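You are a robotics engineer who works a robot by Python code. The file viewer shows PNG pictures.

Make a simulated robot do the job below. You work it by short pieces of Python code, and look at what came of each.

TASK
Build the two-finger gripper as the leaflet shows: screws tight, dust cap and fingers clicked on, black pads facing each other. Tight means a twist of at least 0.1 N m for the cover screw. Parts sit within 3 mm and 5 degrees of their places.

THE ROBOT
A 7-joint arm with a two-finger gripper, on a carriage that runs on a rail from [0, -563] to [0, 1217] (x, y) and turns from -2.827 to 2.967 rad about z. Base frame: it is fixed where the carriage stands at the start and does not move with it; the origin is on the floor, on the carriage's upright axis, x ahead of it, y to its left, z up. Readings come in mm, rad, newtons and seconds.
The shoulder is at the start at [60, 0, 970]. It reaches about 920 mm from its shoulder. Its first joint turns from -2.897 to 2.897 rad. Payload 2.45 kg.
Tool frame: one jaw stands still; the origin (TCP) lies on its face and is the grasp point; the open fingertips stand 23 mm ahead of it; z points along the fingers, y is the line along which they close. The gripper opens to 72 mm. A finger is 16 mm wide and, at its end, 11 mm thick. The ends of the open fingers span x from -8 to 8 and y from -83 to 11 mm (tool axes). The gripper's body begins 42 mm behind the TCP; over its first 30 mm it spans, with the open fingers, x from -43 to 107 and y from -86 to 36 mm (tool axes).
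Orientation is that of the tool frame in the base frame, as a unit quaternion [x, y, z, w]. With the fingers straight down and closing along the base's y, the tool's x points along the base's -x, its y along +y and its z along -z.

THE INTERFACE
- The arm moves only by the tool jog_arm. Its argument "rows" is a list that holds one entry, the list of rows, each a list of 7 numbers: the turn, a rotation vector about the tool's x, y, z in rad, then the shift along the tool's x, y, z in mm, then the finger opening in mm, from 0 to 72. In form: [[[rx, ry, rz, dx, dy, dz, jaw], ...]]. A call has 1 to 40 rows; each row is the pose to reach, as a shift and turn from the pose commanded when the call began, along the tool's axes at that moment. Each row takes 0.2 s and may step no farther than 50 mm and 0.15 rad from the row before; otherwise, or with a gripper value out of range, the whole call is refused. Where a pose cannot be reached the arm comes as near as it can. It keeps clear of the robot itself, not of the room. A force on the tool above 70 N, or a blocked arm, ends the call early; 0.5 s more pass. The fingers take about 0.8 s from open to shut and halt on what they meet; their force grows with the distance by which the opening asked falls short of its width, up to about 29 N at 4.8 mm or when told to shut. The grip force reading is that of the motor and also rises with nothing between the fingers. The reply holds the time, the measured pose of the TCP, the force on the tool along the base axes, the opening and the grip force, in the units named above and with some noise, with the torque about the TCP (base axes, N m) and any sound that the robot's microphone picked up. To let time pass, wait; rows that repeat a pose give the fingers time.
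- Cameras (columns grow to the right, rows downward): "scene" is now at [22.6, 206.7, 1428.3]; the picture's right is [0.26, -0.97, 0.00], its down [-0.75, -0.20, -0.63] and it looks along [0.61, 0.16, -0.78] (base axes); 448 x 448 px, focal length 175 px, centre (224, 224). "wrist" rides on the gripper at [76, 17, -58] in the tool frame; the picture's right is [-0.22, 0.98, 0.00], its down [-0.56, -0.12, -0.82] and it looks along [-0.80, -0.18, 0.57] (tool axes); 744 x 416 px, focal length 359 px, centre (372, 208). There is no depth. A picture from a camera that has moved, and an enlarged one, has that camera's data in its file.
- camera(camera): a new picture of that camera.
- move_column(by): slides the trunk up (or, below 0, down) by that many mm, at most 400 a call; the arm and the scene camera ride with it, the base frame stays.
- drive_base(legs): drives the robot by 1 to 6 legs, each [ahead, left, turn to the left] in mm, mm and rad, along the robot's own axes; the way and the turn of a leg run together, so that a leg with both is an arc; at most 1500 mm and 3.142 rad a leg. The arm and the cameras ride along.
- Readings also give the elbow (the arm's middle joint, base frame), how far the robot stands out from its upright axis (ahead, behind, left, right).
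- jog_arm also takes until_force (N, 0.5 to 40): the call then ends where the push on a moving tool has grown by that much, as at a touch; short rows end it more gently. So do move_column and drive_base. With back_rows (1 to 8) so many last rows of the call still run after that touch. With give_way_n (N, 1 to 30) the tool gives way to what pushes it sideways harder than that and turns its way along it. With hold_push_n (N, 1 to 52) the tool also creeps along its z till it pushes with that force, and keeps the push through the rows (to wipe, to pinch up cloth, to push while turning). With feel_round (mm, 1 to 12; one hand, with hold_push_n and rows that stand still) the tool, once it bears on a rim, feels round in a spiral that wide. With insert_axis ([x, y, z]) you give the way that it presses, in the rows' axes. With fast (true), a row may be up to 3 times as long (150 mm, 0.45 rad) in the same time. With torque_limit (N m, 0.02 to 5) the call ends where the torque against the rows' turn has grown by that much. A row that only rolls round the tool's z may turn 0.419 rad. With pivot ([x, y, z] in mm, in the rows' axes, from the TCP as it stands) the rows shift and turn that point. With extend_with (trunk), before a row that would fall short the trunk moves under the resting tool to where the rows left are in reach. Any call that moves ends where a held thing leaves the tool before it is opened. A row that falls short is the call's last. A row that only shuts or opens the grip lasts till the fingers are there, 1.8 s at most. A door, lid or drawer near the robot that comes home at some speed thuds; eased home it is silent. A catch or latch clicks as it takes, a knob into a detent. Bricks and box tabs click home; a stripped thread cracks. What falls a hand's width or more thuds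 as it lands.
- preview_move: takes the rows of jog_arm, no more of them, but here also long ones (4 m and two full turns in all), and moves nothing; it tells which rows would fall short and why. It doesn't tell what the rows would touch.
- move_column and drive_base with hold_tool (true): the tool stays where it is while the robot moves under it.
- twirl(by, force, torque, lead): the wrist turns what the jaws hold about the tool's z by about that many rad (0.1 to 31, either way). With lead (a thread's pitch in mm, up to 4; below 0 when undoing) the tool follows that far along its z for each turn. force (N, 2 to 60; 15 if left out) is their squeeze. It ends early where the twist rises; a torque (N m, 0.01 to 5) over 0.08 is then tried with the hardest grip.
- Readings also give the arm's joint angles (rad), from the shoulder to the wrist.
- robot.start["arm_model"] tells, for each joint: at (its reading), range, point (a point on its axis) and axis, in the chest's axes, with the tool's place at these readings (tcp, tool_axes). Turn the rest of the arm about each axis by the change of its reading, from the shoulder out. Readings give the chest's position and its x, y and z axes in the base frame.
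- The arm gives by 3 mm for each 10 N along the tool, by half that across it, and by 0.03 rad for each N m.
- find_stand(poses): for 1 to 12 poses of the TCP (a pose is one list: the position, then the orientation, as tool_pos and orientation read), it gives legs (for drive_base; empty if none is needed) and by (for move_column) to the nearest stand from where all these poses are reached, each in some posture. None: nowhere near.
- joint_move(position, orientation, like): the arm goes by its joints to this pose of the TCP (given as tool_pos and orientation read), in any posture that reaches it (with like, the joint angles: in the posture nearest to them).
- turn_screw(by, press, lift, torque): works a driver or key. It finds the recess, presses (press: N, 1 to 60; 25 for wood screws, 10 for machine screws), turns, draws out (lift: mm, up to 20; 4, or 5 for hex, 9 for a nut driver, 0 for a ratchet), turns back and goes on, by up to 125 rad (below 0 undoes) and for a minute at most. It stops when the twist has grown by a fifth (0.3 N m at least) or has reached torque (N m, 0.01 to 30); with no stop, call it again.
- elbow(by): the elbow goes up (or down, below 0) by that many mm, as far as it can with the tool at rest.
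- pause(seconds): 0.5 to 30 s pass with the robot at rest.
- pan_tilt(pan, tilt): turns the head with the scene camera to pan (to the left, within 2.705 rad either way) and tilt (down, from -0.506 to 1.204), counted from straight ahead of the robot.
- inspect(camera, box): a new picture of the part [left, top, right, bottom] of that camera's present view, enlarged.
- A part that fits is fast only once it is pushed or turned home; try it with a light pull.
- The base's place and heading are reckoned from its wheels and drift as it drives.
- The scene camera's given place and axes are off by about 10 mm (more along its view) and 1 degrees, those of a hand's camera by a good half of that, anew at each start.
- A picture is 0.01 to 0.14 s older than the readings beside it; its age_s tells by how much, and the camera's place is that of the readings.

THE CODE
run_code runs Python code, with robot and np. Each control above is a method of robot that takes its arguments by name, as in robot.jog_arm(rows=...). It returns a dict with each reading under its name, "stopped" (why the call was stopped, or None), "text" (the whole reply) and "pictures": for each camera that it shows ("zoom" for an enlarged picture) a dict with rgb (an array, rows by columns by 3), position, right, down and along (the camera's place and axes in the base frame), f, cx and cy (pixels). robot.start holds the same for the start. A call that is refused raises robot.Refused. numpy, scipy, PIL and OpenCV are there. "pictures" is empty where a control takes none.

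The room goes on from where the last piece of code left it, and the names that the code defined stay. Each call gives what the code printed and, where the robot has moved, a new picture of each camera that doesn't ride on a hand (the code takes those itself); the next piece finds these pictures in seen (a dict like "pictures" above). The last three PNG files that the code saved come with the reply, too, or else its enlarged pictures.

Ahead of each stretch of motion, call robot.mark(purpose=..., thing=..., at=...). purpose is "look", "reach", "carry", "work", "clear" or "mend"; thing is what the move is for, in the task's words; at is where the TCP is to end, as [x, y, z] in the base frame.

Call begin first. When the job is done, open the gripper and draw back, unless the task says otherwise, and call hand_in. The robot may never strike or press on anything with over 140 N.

Request:
begin()

```text
The code runs in /workdir/runs/start0.
t: 0.0
tool_pos: [346.5, 257.0, 1103.2]
orientation: [0.0, 1.0, 0.0, 0.0]
force: [0.9, 0.3, 0.4]
moment: [0.01, 0.01, -0.01]
finger_gap: 72.0
grasp_force: 0.1
joint angles: [-0.611, 0.079, 0.127, 1.883, -0.408, 1.396, 0.346]
elbow: [114.6, 44.8, 1370.5]
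trunk travel left (down, up): [-453.0, 137.0]
robot x, y, heading: [-1.3, 1.5, 0.0]
stands out: [403.0, 228.0, 1427.0, 773.0]
chest position: [1.2, -0.0, 969.9]
chest axes: [[1.0, 0.0, 0.0], [0.0, 1.0, 0.0], [0.0, 0.0, 1.0]]
head pan, tilt: [0.262, 0.89]
at 0 s; pictures: scene
```

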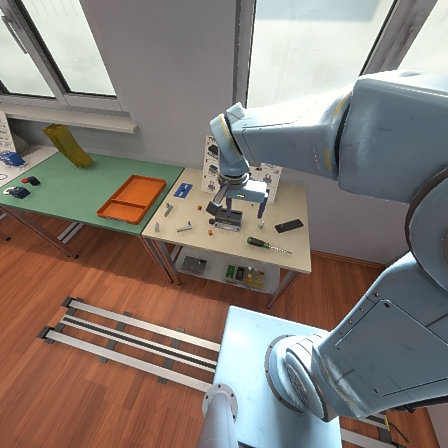

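```python
from PIL import Image
print(robot.start.keys())
print(robot.start["arm_model"])
r=robot.inspect(camera="scene", box=[140,130,320,290])
z=r['pictures']['zoom']; print({k:v for k,v in z.items() if k!='rgb'}, z['rgb'].shape)
Image.fromarray(z['rgb']).save('a.png')
r=robot.camera(camera="wrist")
z=r['pictures']['wrist']; print({k:v for k,v in z.items() if k!='rgb'}, z['rgb'].shape)
Image.fromarray(z['rgb']).save('b.png')
print(r['text'])
```

```text
dict_keys(['stopped', 'text', 't', 'tool_pos', 'orientation', 'force', 'moment', 'finger_gap', 'grasp_force', 'joint angles', 'elbow', 'trunk travel left (down, up)', 'robot x, y, heading', 'stands out', 'chest position', 'chest axes', 'head pan, tilt', 'pictures', 'arm_model'])
{'at': [-0.61104, 0.07871, 0.12811, 1.88234, -0.40858, 1.39696, 0.34523], 'range': [[-2.86234, 2.86234], [-1.46608, 2.05949], [-2.56563, 2.56563], [0.03491, 2.56563], [-2.86234, 2.86234], [-2.86234, 2.86234], [-3.00197, 3.00197]], 'point': [[60.0, 0.0, -168.4], [60.0, 0.0, 0.0], [67.8, 5.5, 121.4], [114.3, 44.0, 401.6], [196.0, 118.4, 397.7], [346.2, 256.3, 313.9], [346.2, 256.3, 243.9]], 'axis': [[0.0, 0.0, -1.0], [-0.5737, 0.8191, 0.0], [0.0643, 0.0451, 0.9969], [-0.6732, 0.7394, 0.01], [0.6814, 0.6256, -0.3798], [-0.2929, 0.8148, -0.5002], [0.0001, -0.0001, -1.0]], 'slides': [False, False, False, False, False, False, False], 'tcp': [346.2, 256.3, 132.3], 'tool_axes': [[-1.0, 0.0001, -0.0001], [0.0001, 1.0, -0.0001], [0.0001, -0.0001, -1.0]]}
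{'position': array([  22.6,  206.7, 1428.3]), 'right': array([ 0.2585, -0.966 ,  0.    ]), 'down': array([-0.7507, -0.2009, -0.6294]), 'along': array([ 0.608 ,  0.1627, -0.7771]), 'f': 436.6, 'cx': 209.1, 'cy': 258.8, 'age_s': 0.018} (448, 448, 3)
{'position': array([ 271. ,  273.8, 1161.2]), 'right': array([ 2.186e-01,  9.758e-01, -5.000e-04]), 'down': array([ 0.5592, -0.1249,  0.8195]), 'along': array([ 0.7997, -0.1794, -0.5731]), 'f': 359.3, 'cx': 372.0, 'cy': 208.0, 'age_s': 0.024} (416, 744, 3)
taken
at 0 s; pictures: a.png, b.png
```

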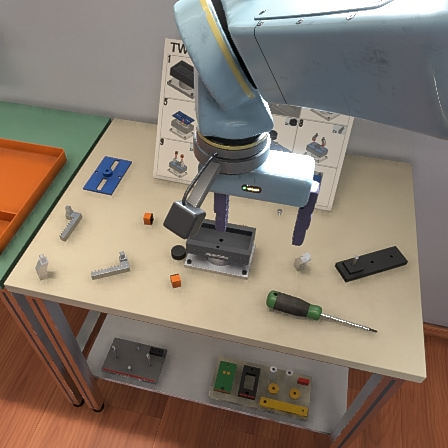

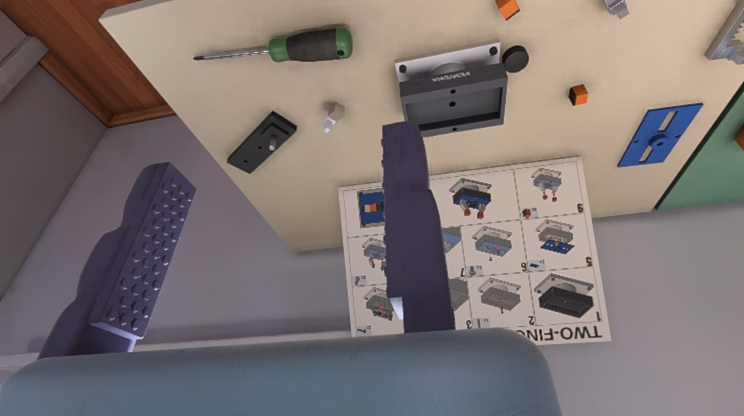

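```python
def zoom(cam, box, name=None, rot=False, scale=1):
    r=robot.inspect(camera=cam, box=[int(b) for b in box])
    z=r['pictures']['zoom']
    im=Image.fromarray(z['rgb'])
    if rot: im=im.rotate(180)
    if scale!=1: im=im.resize((int(im.width*scale),int(im.height*scale)),Image.LANCZOS)
    if name: im.save(name)
    return z
z=zoom('wrist',[440,150,620,350],'a.png',True,2); print(z['rgb'].shape)
z=zoom('wrist',[330,170,480,345],'b.png',True,2)
z=zoom('scene',[195,135,290,225],'c.png',False,2)
```

```text
(416, 744, 3)
at 0 s; pictures: a.png, b.png, c.png
```

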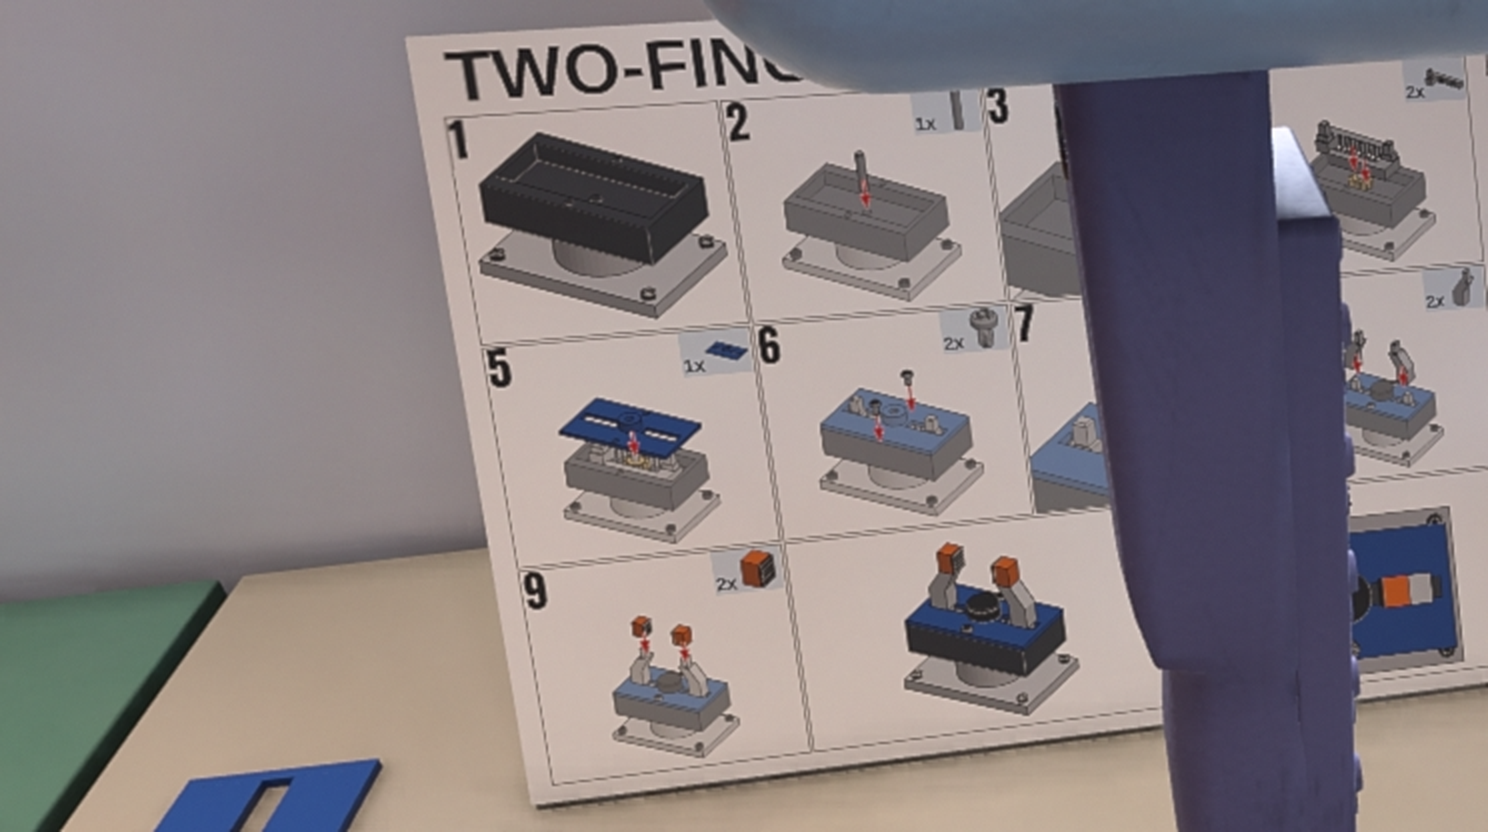

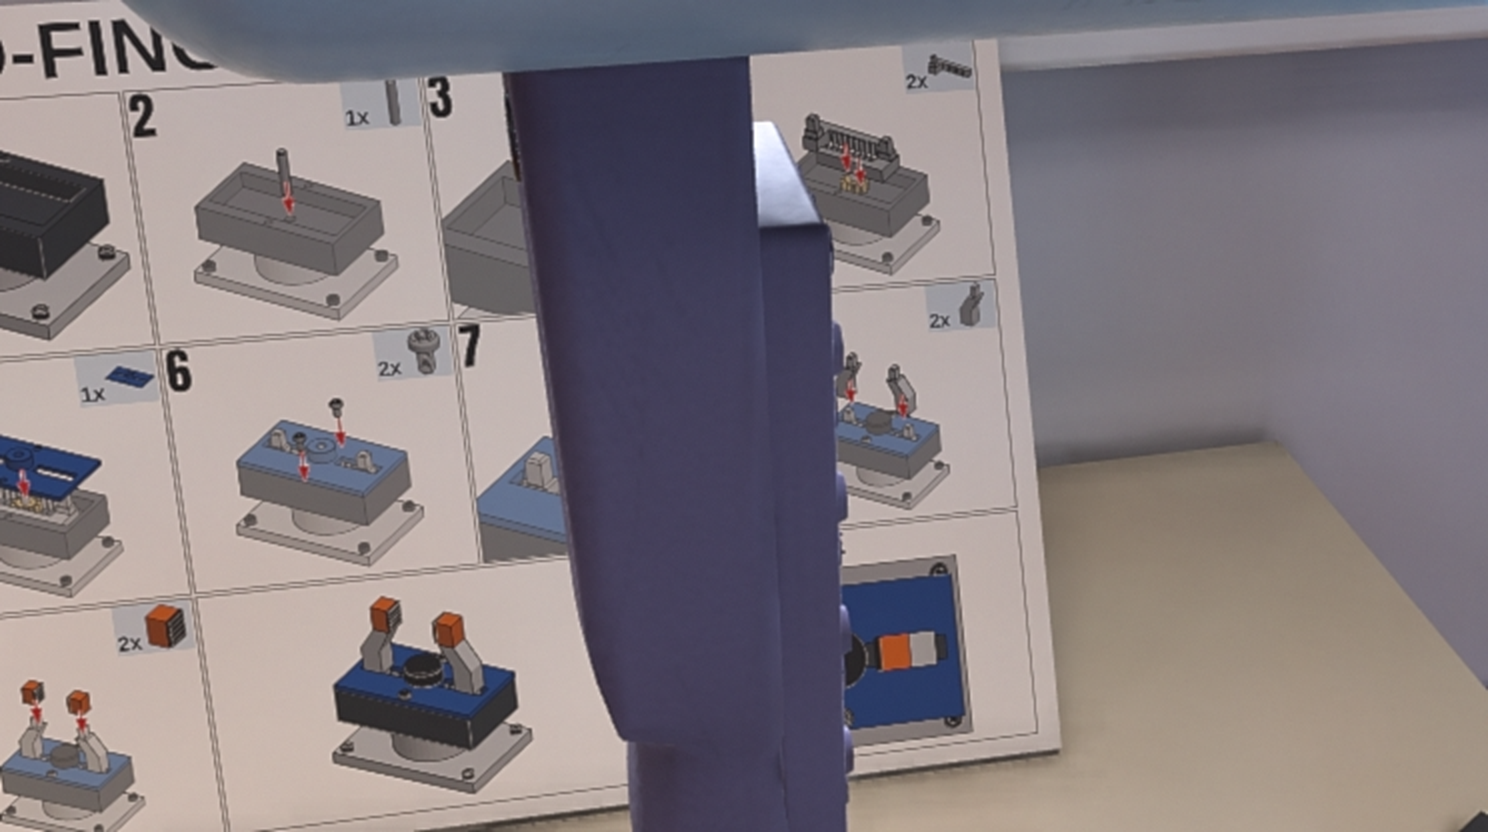

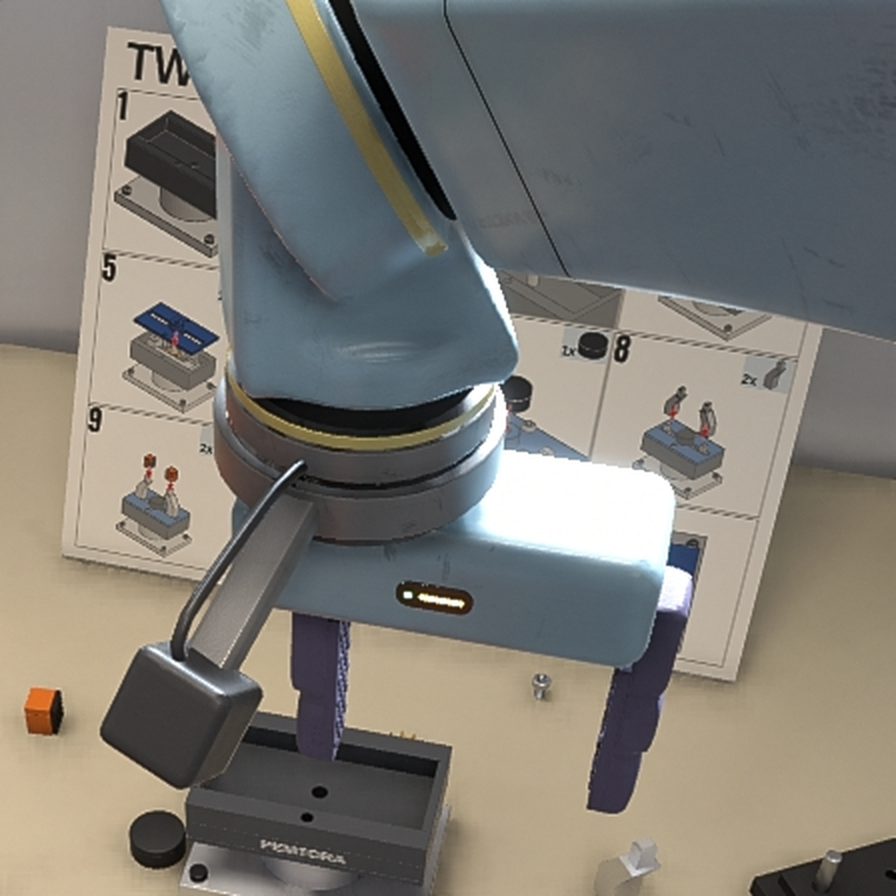

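```python
S1=zoom('scene',[235,205,310,280],'a.png',False,2)
S2=zoom('scene',[145,175,220,250],'b.png',False,2)
S3=zoom('scene',[195,190,270,265],'c.png',False,2)
for s in (S1,S2,S3): print({k:v for k,v in s.items() if k!='rgb'})
```

```text
{'position': array([  22.6,  206.7, 1428.3]), 'right': array([ 0.2585, -0.966 ,  0.    ]), 'down': array([-0.7507, -0.2009, -0.6294]), 'along': array([ 0.608 ,  0.1627, -0.7771]), 'f': 1047.9, 'cx': -65.7, 'cy': 113.5, 'age_s': 0.018}
{'position': array([  22.6,  206.7, 1428.3]), 'right': array([ 0.2585, -0.966 ,  0.    ]), 'down': array([-0.7507, -0.2009, -0.6294]), 'along': array([ 0.608 ,  0.1627, -0.7771]), 'f': 1047.9, 'cx': 471.9, 'cy': 292.7, 'age_s': 0.018}
{'position': array([  22.6,  206.7, 1428.3]), 'right': array([ 0.2585, -0.966 ,  0.    ]), 'down': array([-0.7507, -0.2009, -0.6294]), 'along': array([ 0.608 ,  0.1627, -0.7771]), 'f': 1047.9, 'cx': 173.2, 'cy': 203.1, 'age_s': 0.018}
at 0 s; pictures: a.png, b.png, c.png
```

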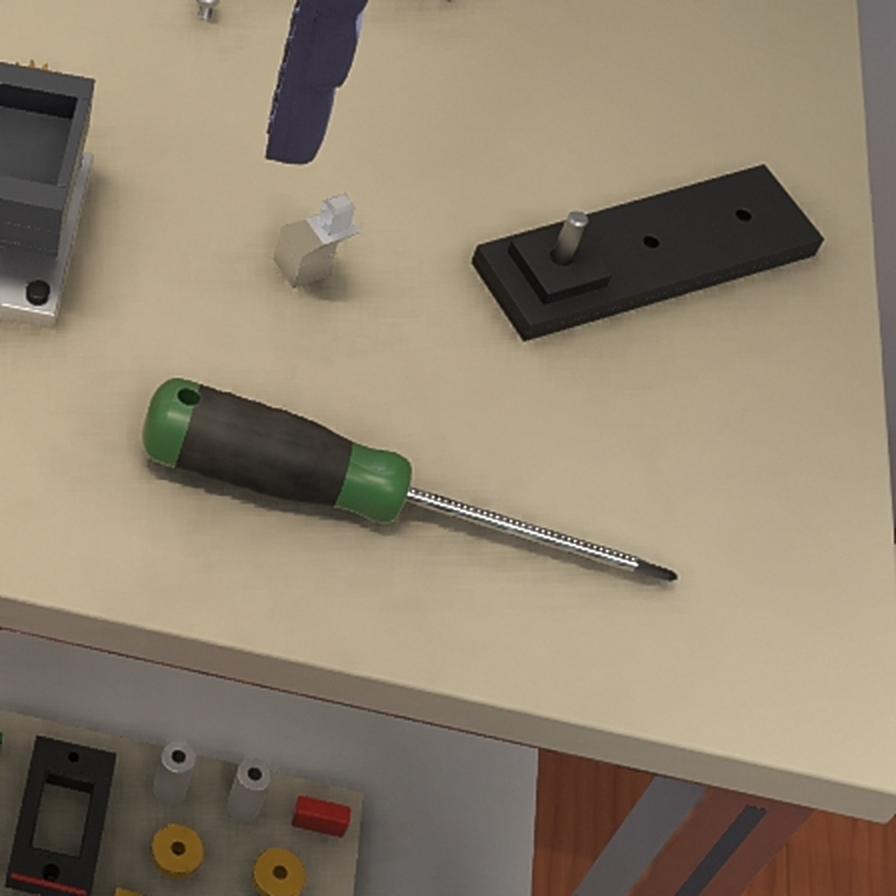

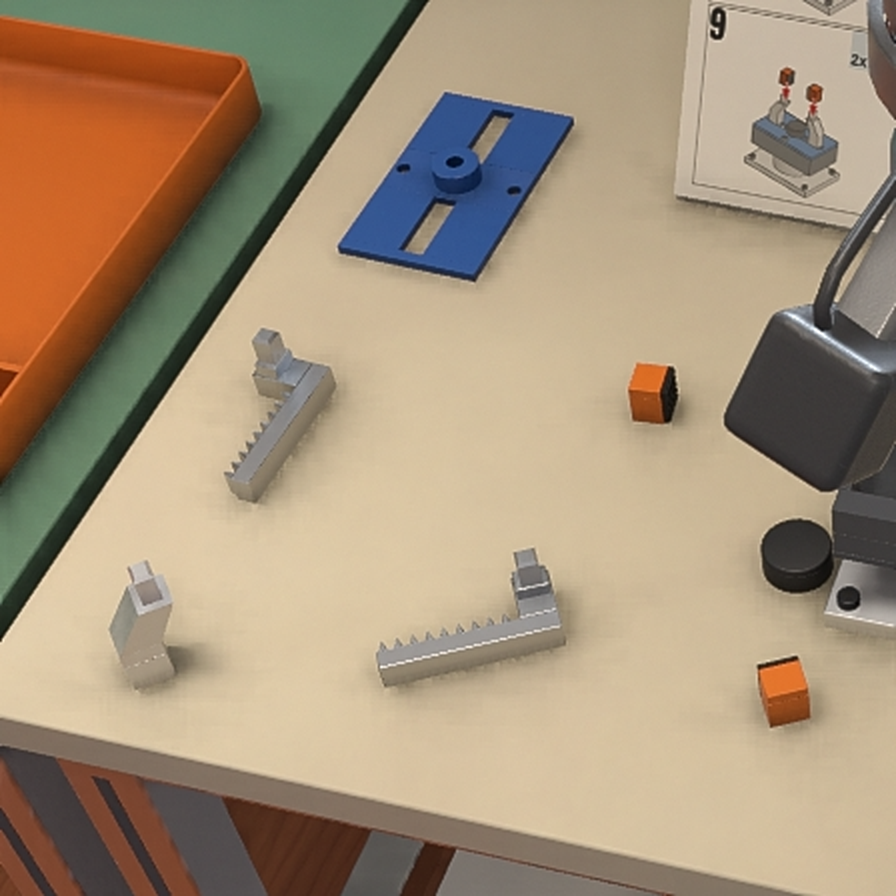

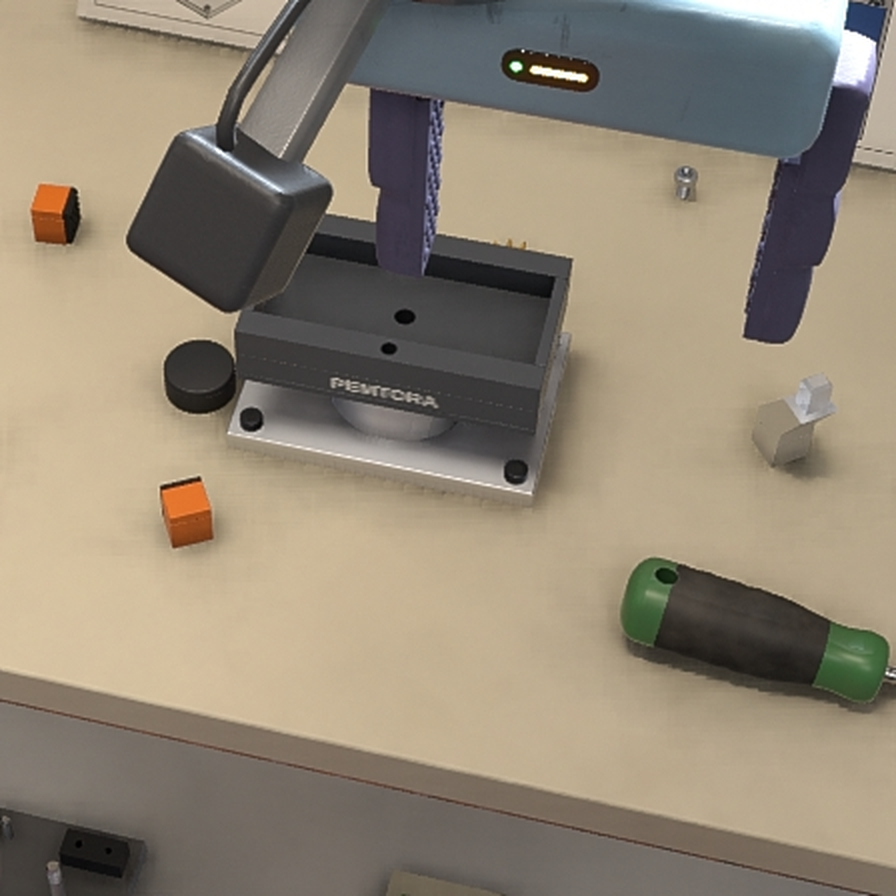

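```python
W1=zoom('wrist',[180,10,480,178],'a.png',False,2)
W2=zoom('wrist',[380,0,628,139],'b.png',False,2)
W3=zoom('wrist',[215,90,375,180],'c.png',False,2)
for s in (W1,W2,W3): print({k:v for k,v in s.items() if k!='rgb'})
```

```text
{'position': array([ 271. ,  273.8, 1161.2]), 'right': array([ 2.186e-01,  9.758e-01, -5.000e-04]), 'down': array([ 0.5592, -0.1249,  0.8195]), 'along': array([ 0.7997, -0.1794, -0.5731]), 'f': 889.6, 'cx': 476.0, 'cy': 490.3, 'age_s': 0.024}
{'position': array([ 271. ,  273.8, 1161.2]), 'right': array([ 2.186e-01,  9.758e-01, -5.000e-04]), 'down': array([ 0.5592, -0.1249,  0.8195]), 'along': array([ 0.7997, -0.1794, -0.5731]), 'f': 1075.2, 'cx': -23.1, 'cy': 622.5, 'age_s': 0.024}
{'position': array([ 271. ,  273.8, 1161.2]), 'right': array([ 2.186e-01,  9.758e-01, -5.000e-04]), 'down': array([ 0.5592, -0.1249,  0.8195]), 'along': array([ 0.7997, -0.1794, -0.5731]), 'f': 1660.6, 'cx': 727.9, 'cy': 545.4, 'age_s': 0.024}
at 0 s; pictures: a.png, b.png, c.png
```

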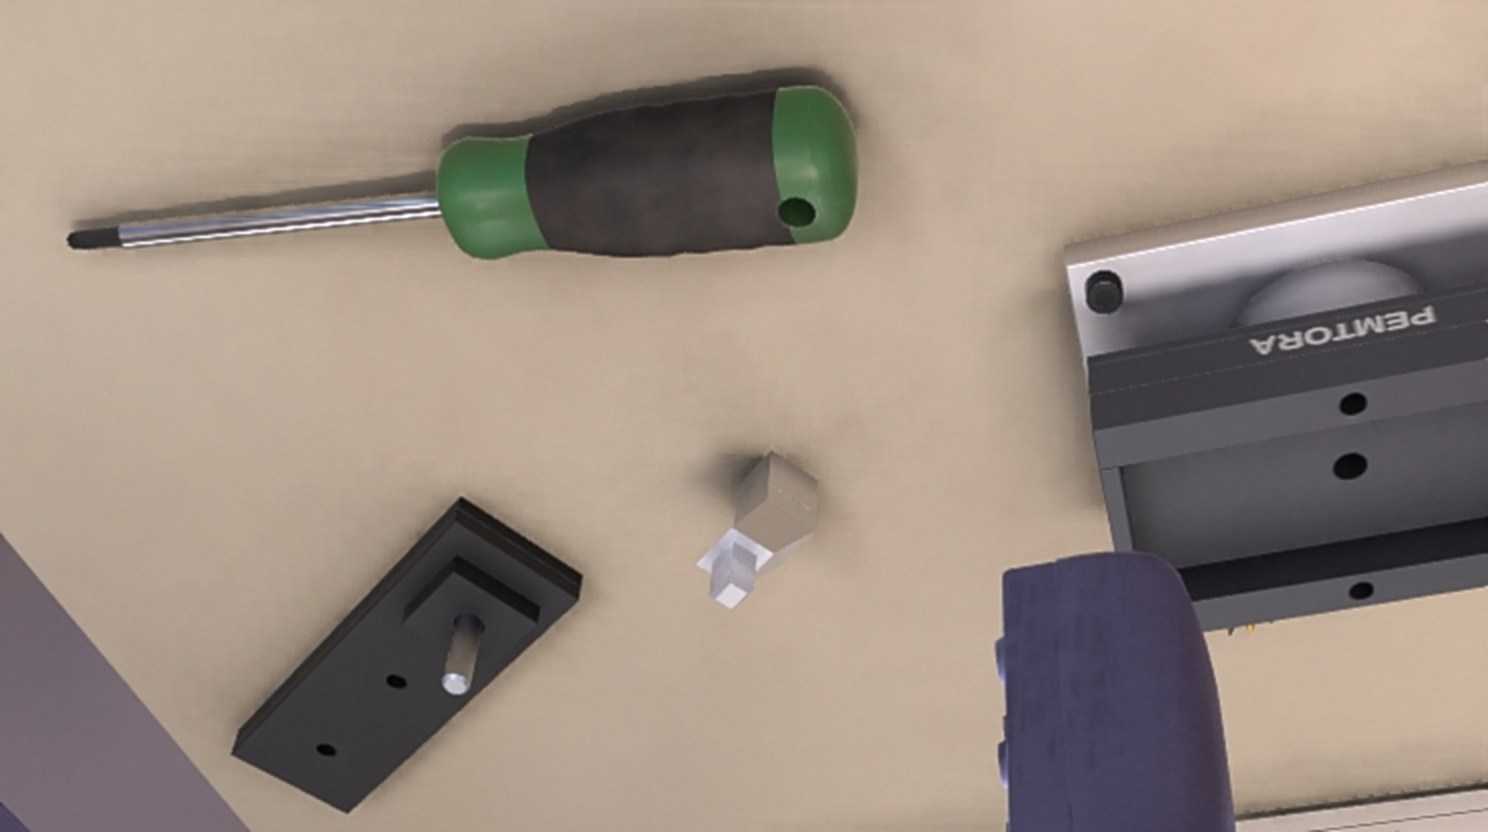

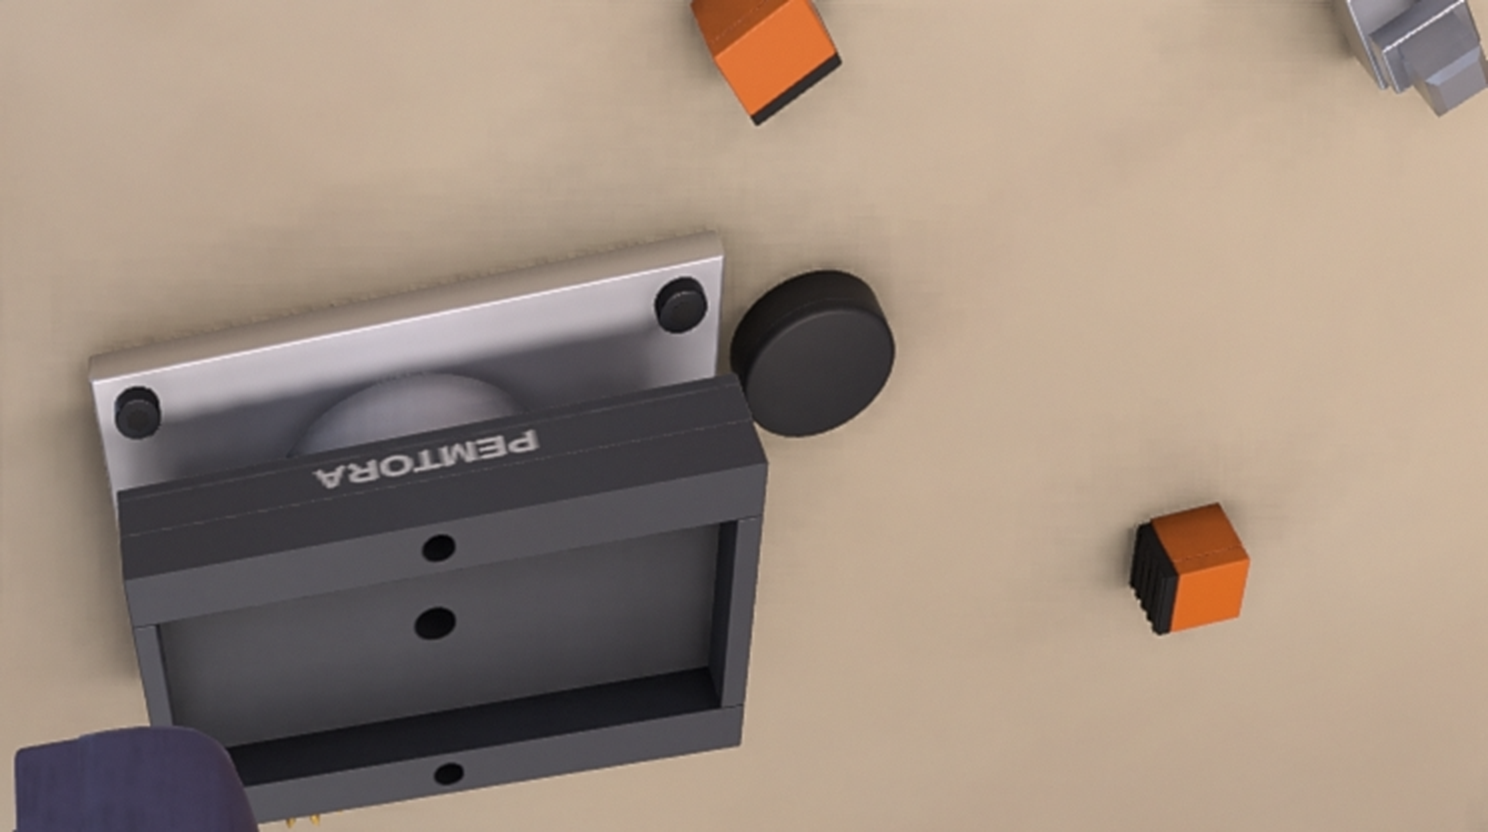

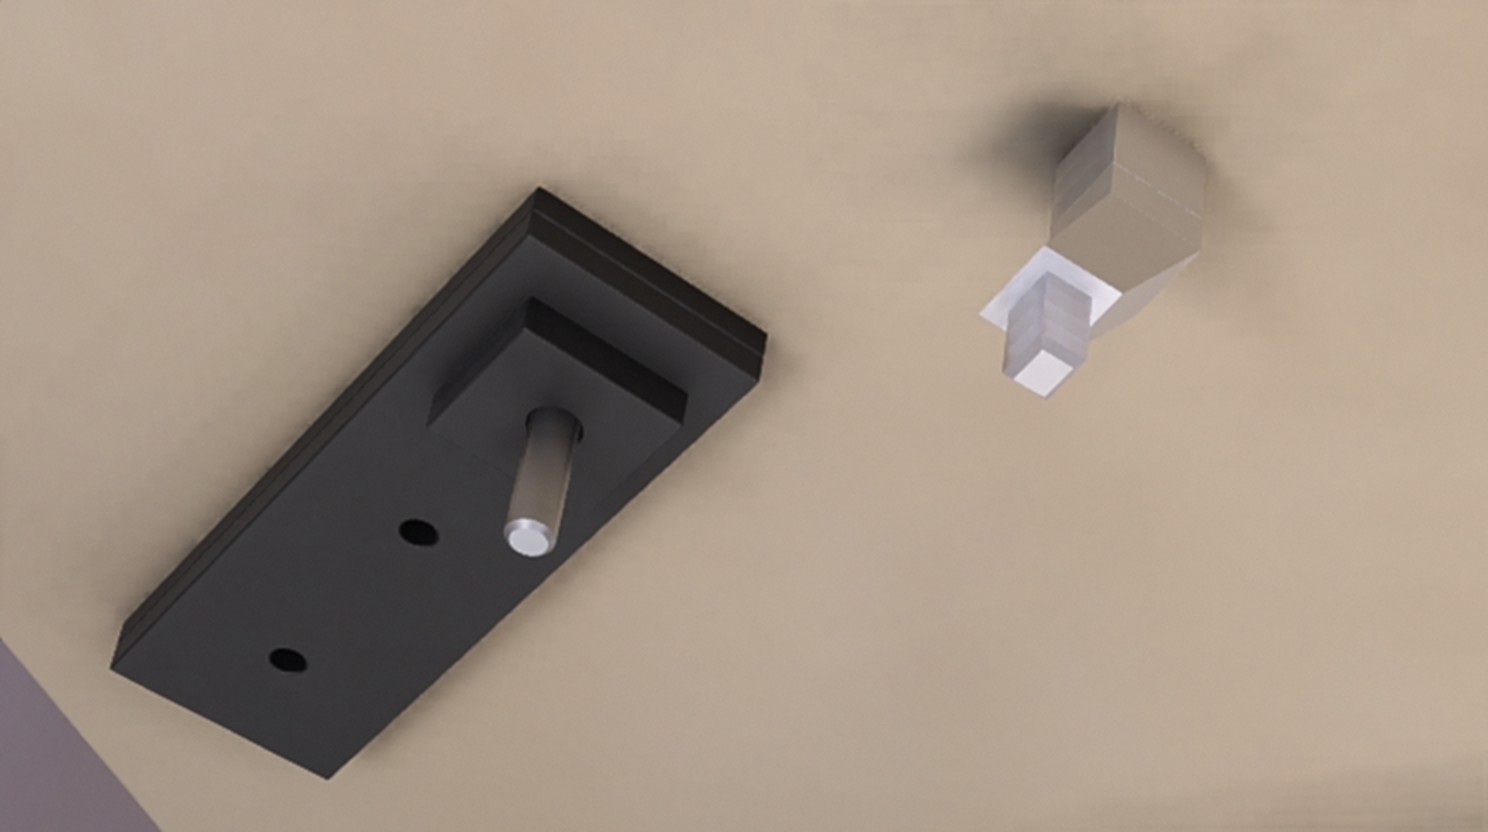

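```python
def ray(p,u,v,s=1):
    u=u/s; v=v/s
    d=p['along']+p['right']*(u-p['cx'])/p['f']+p['down']*(v-p['cy'])/p['f']
    return np.array(p['position'],float), d/np.linalg.norm(d)
def tri(*rs):
    A=np.zeros((3,3));b=np.zeros(3)
    for o,d in rs:
        M=np.eye(3)-np.outer(d,d);A+=M;b+=M@o
    x=np.linalg.solve(A,b)
    return x,[round(float(np.linalg.norm(np.cross(x-o,d))),2) for o,d in rs]
def onz(r,z):
    o,d=r; return o+d*(z-o[2])/d[2]
def proj(p,X,s=1):
    d=np.array(X,float)-p['position']
    return np.array([p['cx']+p['f']*(d@p['right'])/(d@p['along']),p['cy']+p['f']*(d@p['down'])/(d@p['along'])])*s
np.set_printoptions(precision=1,suppress=True)
pairs={'pin top':((S1,577,217),(W3,529,540)),
'holder h1':((S1,651,242),(W3,418,532)),
'holder h2':((S1,744,215),(W3,287,660)),
'holder corner bottom':((S1,526,340),(W3,539,187)),
'tip':((S1,677,577),(W1,68,240)),
'fingertop':((S1,338,201),(W3,1043,372)),
'handle hole':((S1,188,397),(W1,797,211)),
'centre hole':((S3,404,317),(W2,435,623)),
'front hole':((S3,389,349),(W2,438,547)),
'house top FR':((S3,540,388),(W2,125,580)),
'house top FL':((S3,235,331),(W2,767,461)),
'plate FR bottom':((S3,531,503),(W2,90,356)),
'plate FL bottom':((S3,229,444),(W2,718,231)),
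'cap top':((S3,199,368),(W2,815,372)),
'pad far':((S3,31,211),(W2,1248,558)),
}
for k,(a,b) in pairs.items():
    print(k,*tri(ray(*a,2),ray(*b,2)))
```

```text
pin top [552.9  83.8 846.4] [3.65, 3.65]
holder h1 [576.6  49.5 814.6] [3.8, 3.8]
holder h2 [599.9  15.5 813. ] [3.2, 3.2]
holder corner bottom [530.5  88.5 801.1] [4.99, 4.99]
tip [452.7  26.9 786.7] [5.8, 5.8]
fingertop [516.6 169.4 871.9] [4.23, 4.23]
handle hole [455.4 202.8 829.6] [7.88, 7.88]
centre hole [ 397.2  288.8 1003.1] [6.02, 6.02]
front hole [407.  293.2 978.6] [7.55, 7.55]
house top FR [458.8 256.2 910.5] [6.14, 6.14]
house top FL [535.5 377.4 813.1] [11.48, 11.48]
plate FR bottom [474.  253.9 829.9] [8.16, 8.16]
plate FL bottom [562.7 393.3 699.2] [11.21, 11.21]
cap top [670.1 445.2 610. ] [12.13, 12.13]
pad far [896.4 650.  456.5] [7.16, 7.16]
at 0 s; pictures: none, as the robot has not moved
```

```python
from scipy.spatial.transform import Rotation as Rot, Slerp
import cv2, pickle
np.set_printoptions(precision=2,suppress=True,linewidth=160)
def Rdown(yaw_deg):
    return Rot.from_euler('z',yaw_deg,degrees=True)*Rot.from_quat([0,1,0,0])
def state(n=4):
    ps=[];qs=[];fs=[];gs=[]
    for i in range(n):
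        r=robot.camera(camera='wrist'); ps.append(r['tool_pos']);qs.append(r['orientation']);fs.append(r['force']);gs.append(r['finger_gap'])
    return np.array(ps),np.array(qs),np.array(fs),np.array(gs),r
r=robot.camera(camera='wrist')
print(r.keys())
for i in range(4):
    r=robot.camera(camera='wrist'); z=r['pictures']['wrist']
    print({k:(v.tolist() if hasattr(v,'tolist') else v) for k,v in z.items() if k!='rgb'})
print(robot.preview_move(rows=[[[0,0,0,-130,-170,120,30]]])['text'])
```

```text
dict_keys(['stopped', 'text', 'taken', 'pictures'])
{'position': [271.0, 273.8, 1161.2], 'right': [0.2186, 0.9758, -0.0005], 'down': [0.5592, -0.1249, 0.8195], 'along': [0.7997, -0.1794, -0.5731], 'f': 359.3, 'cx': 372.0, 'cy': 208.0, 'age_s': 0.024}
{'position': [271.0, 273.8, 1161.2], 'right': [0.2186, 0.9758, -0.0005], 'down': [0.5592, -0.1249, 0.8195], 'along': [0.7997, -0.1794, -0.5731], 'f': 359.3, 'cx': 372.0, 'cy': 208.0, 'age_s': 0.024}
{'position': [271.0, 273.8, 1161.2], 'right': [0.2186, 0.9758, -0.0005], 'down': [0.5592, -0.1249, 0.8195], 'along': [0.7997, -0.1794, -0.5731], 'f': 359.3, 'cx': 372.0, 'cy': 208.0, 'age_s': 0.024}
{'position': [271.0, 273.8, 1161.2], 'right': [0.2186, 0.9758, -0.0005], 'down': [0.5592, -0.1249, 0.8195], 'along': [0.7997, -0.1794, -0.5731], 'f': 359.3, 'cx': 372.0, 'cy': 208.0, 'age_s': 0.024}
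every row is in reach
at 0 s; pictures: scene
```

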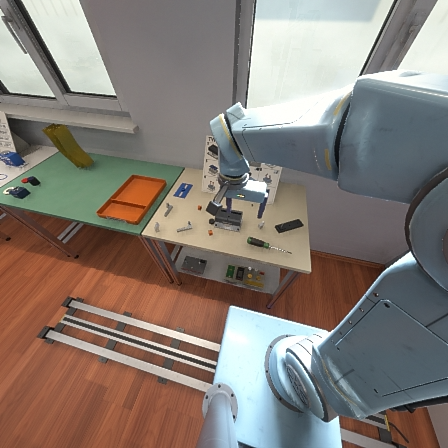

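```python
LAST=robot.start
CMD={'p':np.array(robot.start['tool_pos'],float),'R':Rot.from_quat(robot.start['orientation']),'g':72.0}
def meas(r=None):
    r=r or LAST
    return np.array(r['tool_pos'],float),Rot.from_quat(r['orientation'])
def brief(r):
    p,R=meas(r)
    e=(R*CMD['R'].inv()).as_rotvec(degrees=True)
    print('t',r['t'],'pos',p,'cmd',CMD['p'],'rot err',e,'F',r['force'],'M',r['moment'],'gap',r['finger_gap'],'gf',r['grasp_force'],'stop',r['stopped'])
    ex=[l for l in r['text'].split('\n') if not any(l.startswith(k) for k in ('t:','tool_pos','orientation','force:','moment','finger_gap','grasp_force','elbow','trunk travel','robot x','stands out','chest','head pan'))]
    print('   ',' | '.join(ex))
def torows(poses):
    Ri=CMD['R'].inv()
    return [[*map(float,(Ri*R).as_rotvec()),*map(float,Ri.apply(np.array(p,float)-CMD['p'])),float(g)] for p,R,g in poses]
def send(poses,quiet=False,**kw):
    global LAST
    r=robot.jog_arm(rows=[torows(poses)],**kw); LAST=r
    CMD['p']=np.array(poses[-1][0],float);CMD['R']=poses[-1][1];CMD['g']=poses[-1][2]
    if r['stopped'] or 'hold_push_n' in kw or 'give_way_n' in kw:
        CMD['p'],Rm=meas(r); CMD['unsure']=True
        if (Rm*CMD['R'].inv()).magnitude()>0.02: CMD['R']=Rm
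    if not quiet: brief(r)
    return r
def plan(wps,v=30.,w=0.11,blend=25.,nmin=2):
    """wps: list of (p,R or None,g or None): smooth path with rounded corners, eased ends"""
    P=[CMD['p'].copy()];Rs=[CMD['R']];G=[CMD['g']]
    for p,R,g in wps:
        P.append(np.array(p,float));Rs.append(R if R is not None else Rs[-1]);G.append(g if g is not None else G[-1])
    P=np.array(P)
    T=np.r_[0,np.cumsum([max(np.linalg.norm(P[i+1]-P[i])/v,(Rs[i].inv()*Rs[i+1]).magnitude()/w,0.05) for i in range(len(P)-1)])]
    sl=Slerp(T,Rot.concatenate(Rs))
    ramp=min(2.0,T[-1]); n=max(nmin,int(np.ceil(T[-1]+ramp)))
    t=(np.arange(n)+0.5); sp=np.minimum(1,np.minimum(t,n-t)/max(ramp,0.5)); s=np.cumsum(sp); s=s/s[-1]*T[-1]
    pos=lambda x:np.array([np.interp(x,T,P[:,k]) for k in range(3)])
    out=[]
    for x in s:
        h=min(blend/v,x,T[-1]-x)
        p=np.mean([pos(y) for y in np.linspace(x-h,x+h,9)],axis=0)
        out.append((p,sl(min(max(x,0),T[-1])),float(np.interp(x,T,G))))
    return out
def go(*wps,v=30.,w=0.11,blend=25.,**kw):
    ps=plan(wps,v,w,blend)
    while len(ps)>40 or max((CMD['R'].inv()*q[1]).magnitude() for q in ps)>3.0:
        k=min(40,len(ps)//2); r=send(ps[:k],**kw); ps=ps[k:]
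        if r['stopped']: return r
    return send(ps,**kw)
def prev(*wps):
    ps=[];R=CMD['R'];g=CMD['g']
    for p,R1,g1 in wps:
        R=R1 if R1 is not None else R; g=g1 if g1 is not None else g; ps.append((p,R,g))
    print(robot.preview_move(rows=[torows(ps)])['text'])
def mosaic(cam='wrist',n=3):
    """whole view, n times enlarged"""
    base=robot.camera(camera=cam)['pictures'][cam]; H,W=base['rgb'].shape[:2]
    out=np.zeros((H*n,W*n,3),np.uint8); f=base['f']*n; cx=base['cx']*n; cy=base['cy']*n
    for i in range(n):
        for j in range(n):
            z=robot.inspect(camera=cam,box=[max(0,int(W*i/n)-2),max(0,int(H*j/n)-2),min(W,int(W*(i+1)/n)+2),min(H,int(H*(j+1)/n)+2)])['pictures']['zoom']
            k=f/z['f']; M=np.array([[k,0,cx-0.5-k*(z['cx']-0.5)],[0,k,cy-0.5-k*(z['cy']-0.5)]])
            wv=cv2.warpAffine(z['rgb'],M,(W*n,H*n),flags=cv2.INTER_CUBIC,borderMode=cv2.BORDER_REPLICATE)
            out[H*j:H*(j+1),W*i:W*(i+1)]=wv[H*j:H*(j+1),W*i:W*(i+1)]
    d=dict(base); d.update(rgb=out,f=f,cx=cx,cy=cy,tool=meas()); return d
V={}
V[0]=mosaic()
p0,R0=meas()
NOM_t=R0.inv().apply(V[0]['position']-p0); NOM_R=R0.inv().as_matrix()@np.c_[V[0]['right'],V[0]['down'],V[0]['along']]
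print(NOM_t,NOM_R, robot.start['orientation'])
robot.mark(purpose='reach',thing='shaft pin',at=[500,90,980])
go(([500,90,980],Rdown(0),40))
V[1]=mosaic()
Image.fromarray(V[1]['rgb']).save('a.png')
S4=zoom('scene',[195,130,285,220],'b.png',False,2)
S5=zoom('scene',[195,180,270,255],'c.png',False,2)
```

```text
[ 75.5  16.8 -58. ] [[-0.22 -0.56 -0.8 ]
 [ 0.98 -0.12 -0.18]
 [ 0.   -0.82  0.57]] [0.0, 1.0, 0.0, 0.0]
t 2.6 pos [499.3  88.3 978.7] cmd [500.  90. 980.] rot err [0.   0.11 0.  ] F [0.3, 1.1, -0.3] M [-0.01, -0.01, 0.01] gap 40.8 gf 0.1 stop None
    joint angles: [-0.239, 0.351, -0.051, 1.915, -0.251, 1.026, -0.098] | joints allow a turn about the tool's z of: [5.236, -3.491]
at 3 s; pictures: scene, b.png, c.png
```

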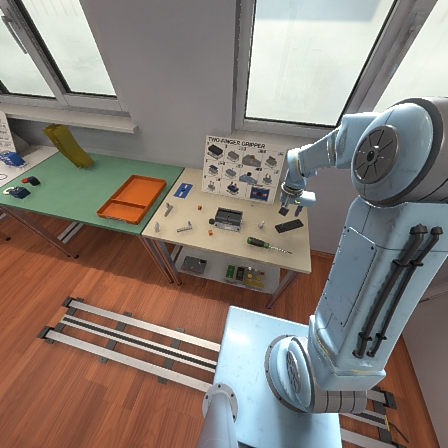

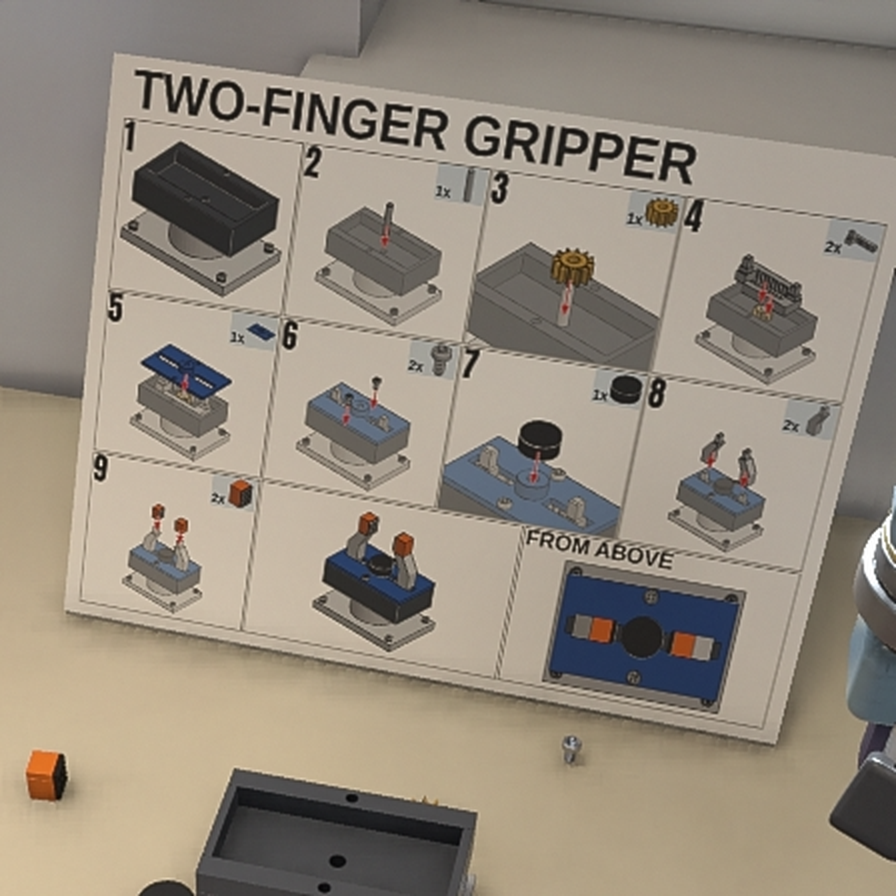

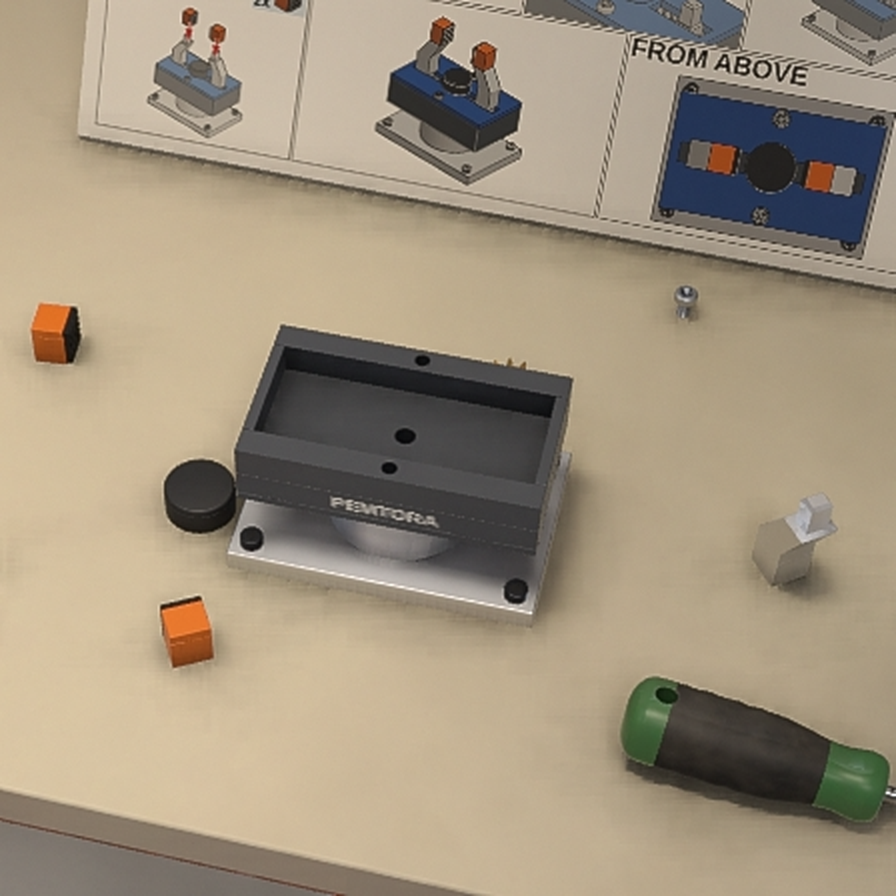

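```python
Image.fromarray(V[1]['rgb']).resize((1488,832),Image.LANCZOS).save('a.png')
z=zoom('scene',[258,146,288,176],'b.png',False,2)
z=zoom('scene',[245,178,275,208],'c.png',False,2)
```

```text
at 3 s; pictures: a.png, b.png, c.png
```

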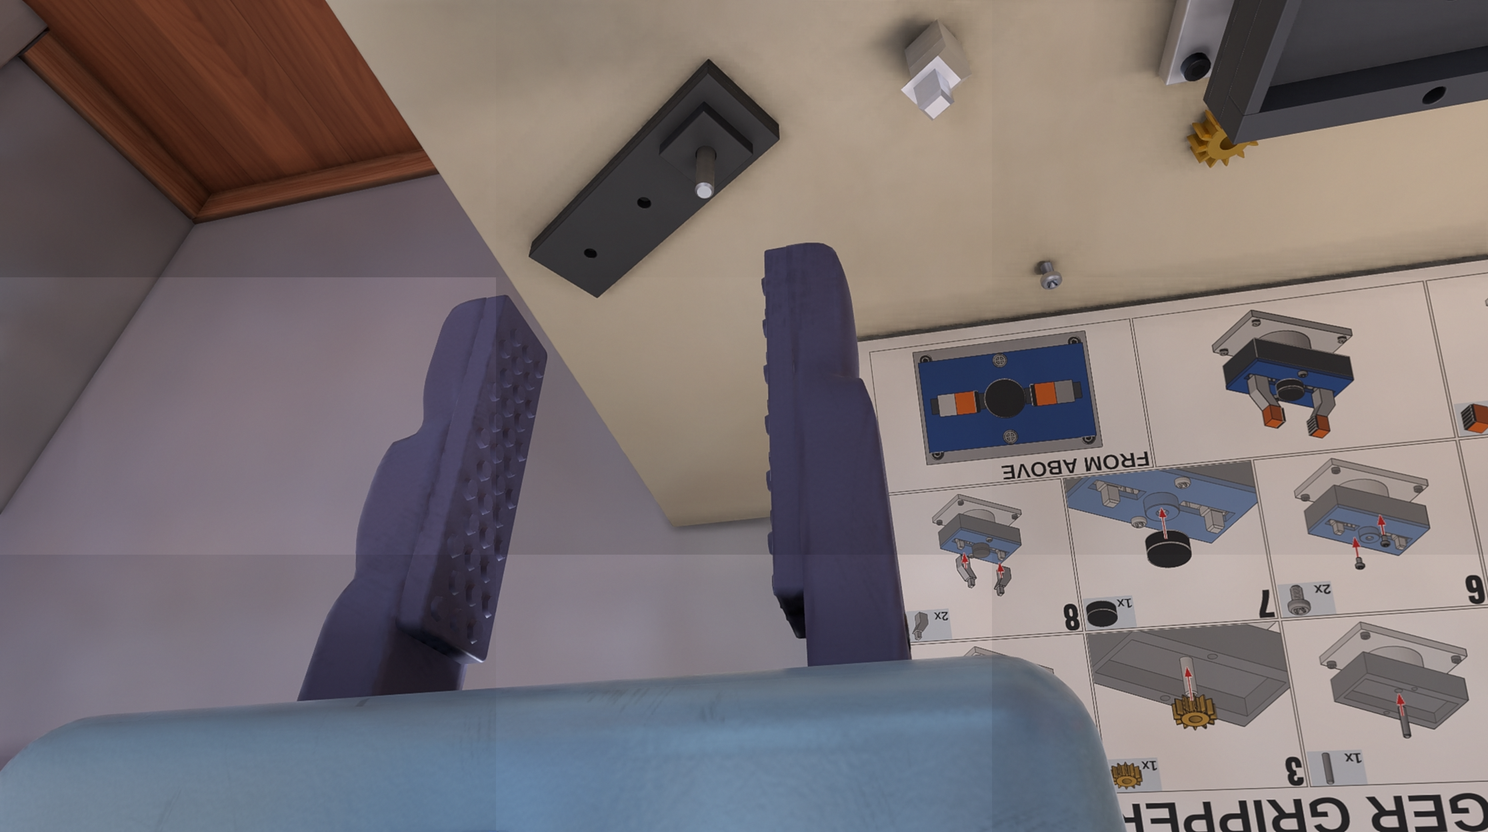

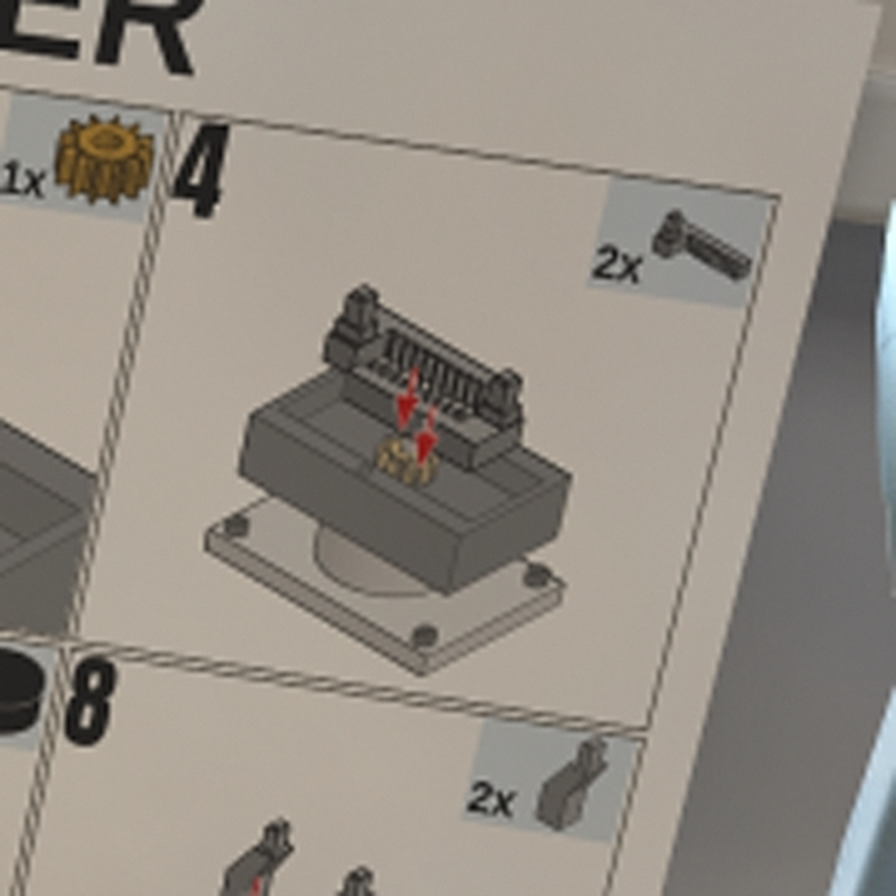

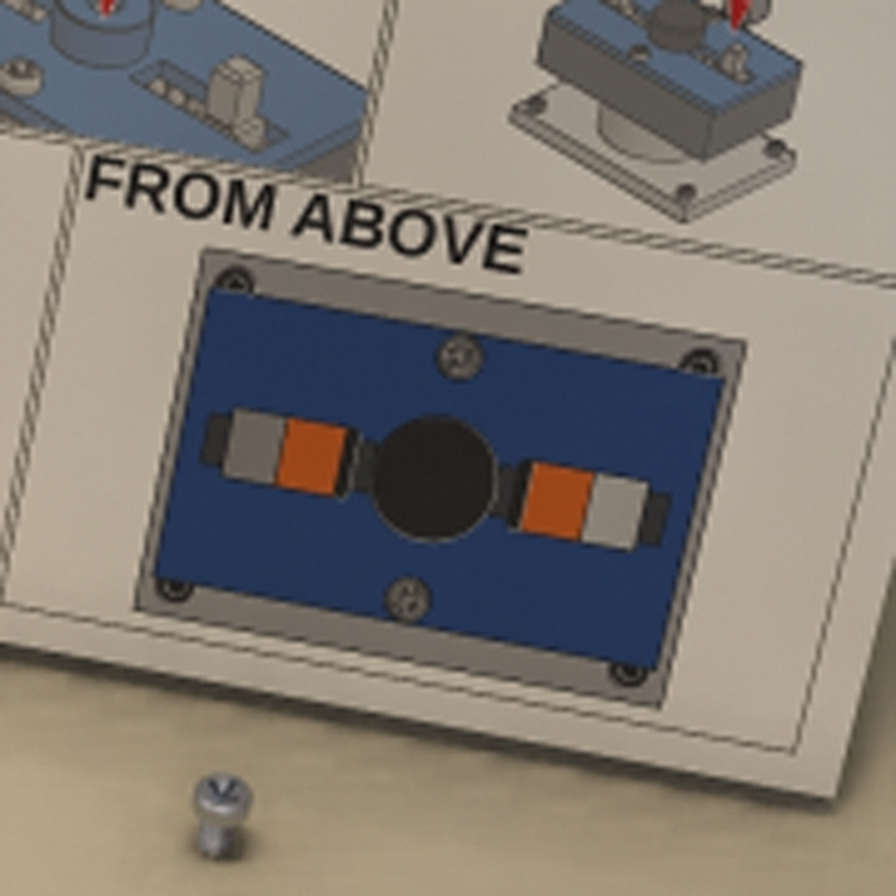

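```python
L1=zoom('wrist',[440,160,575,236],'a.png',True,2)
L2=zoom('wrist',[580,150,710,223],'b.png',True,2)
L3=zoom('wrist',[500,20,744,157],'c.png',True,2)
```

```text
at 3 s; pictures: a.png, b.png, c.png
```

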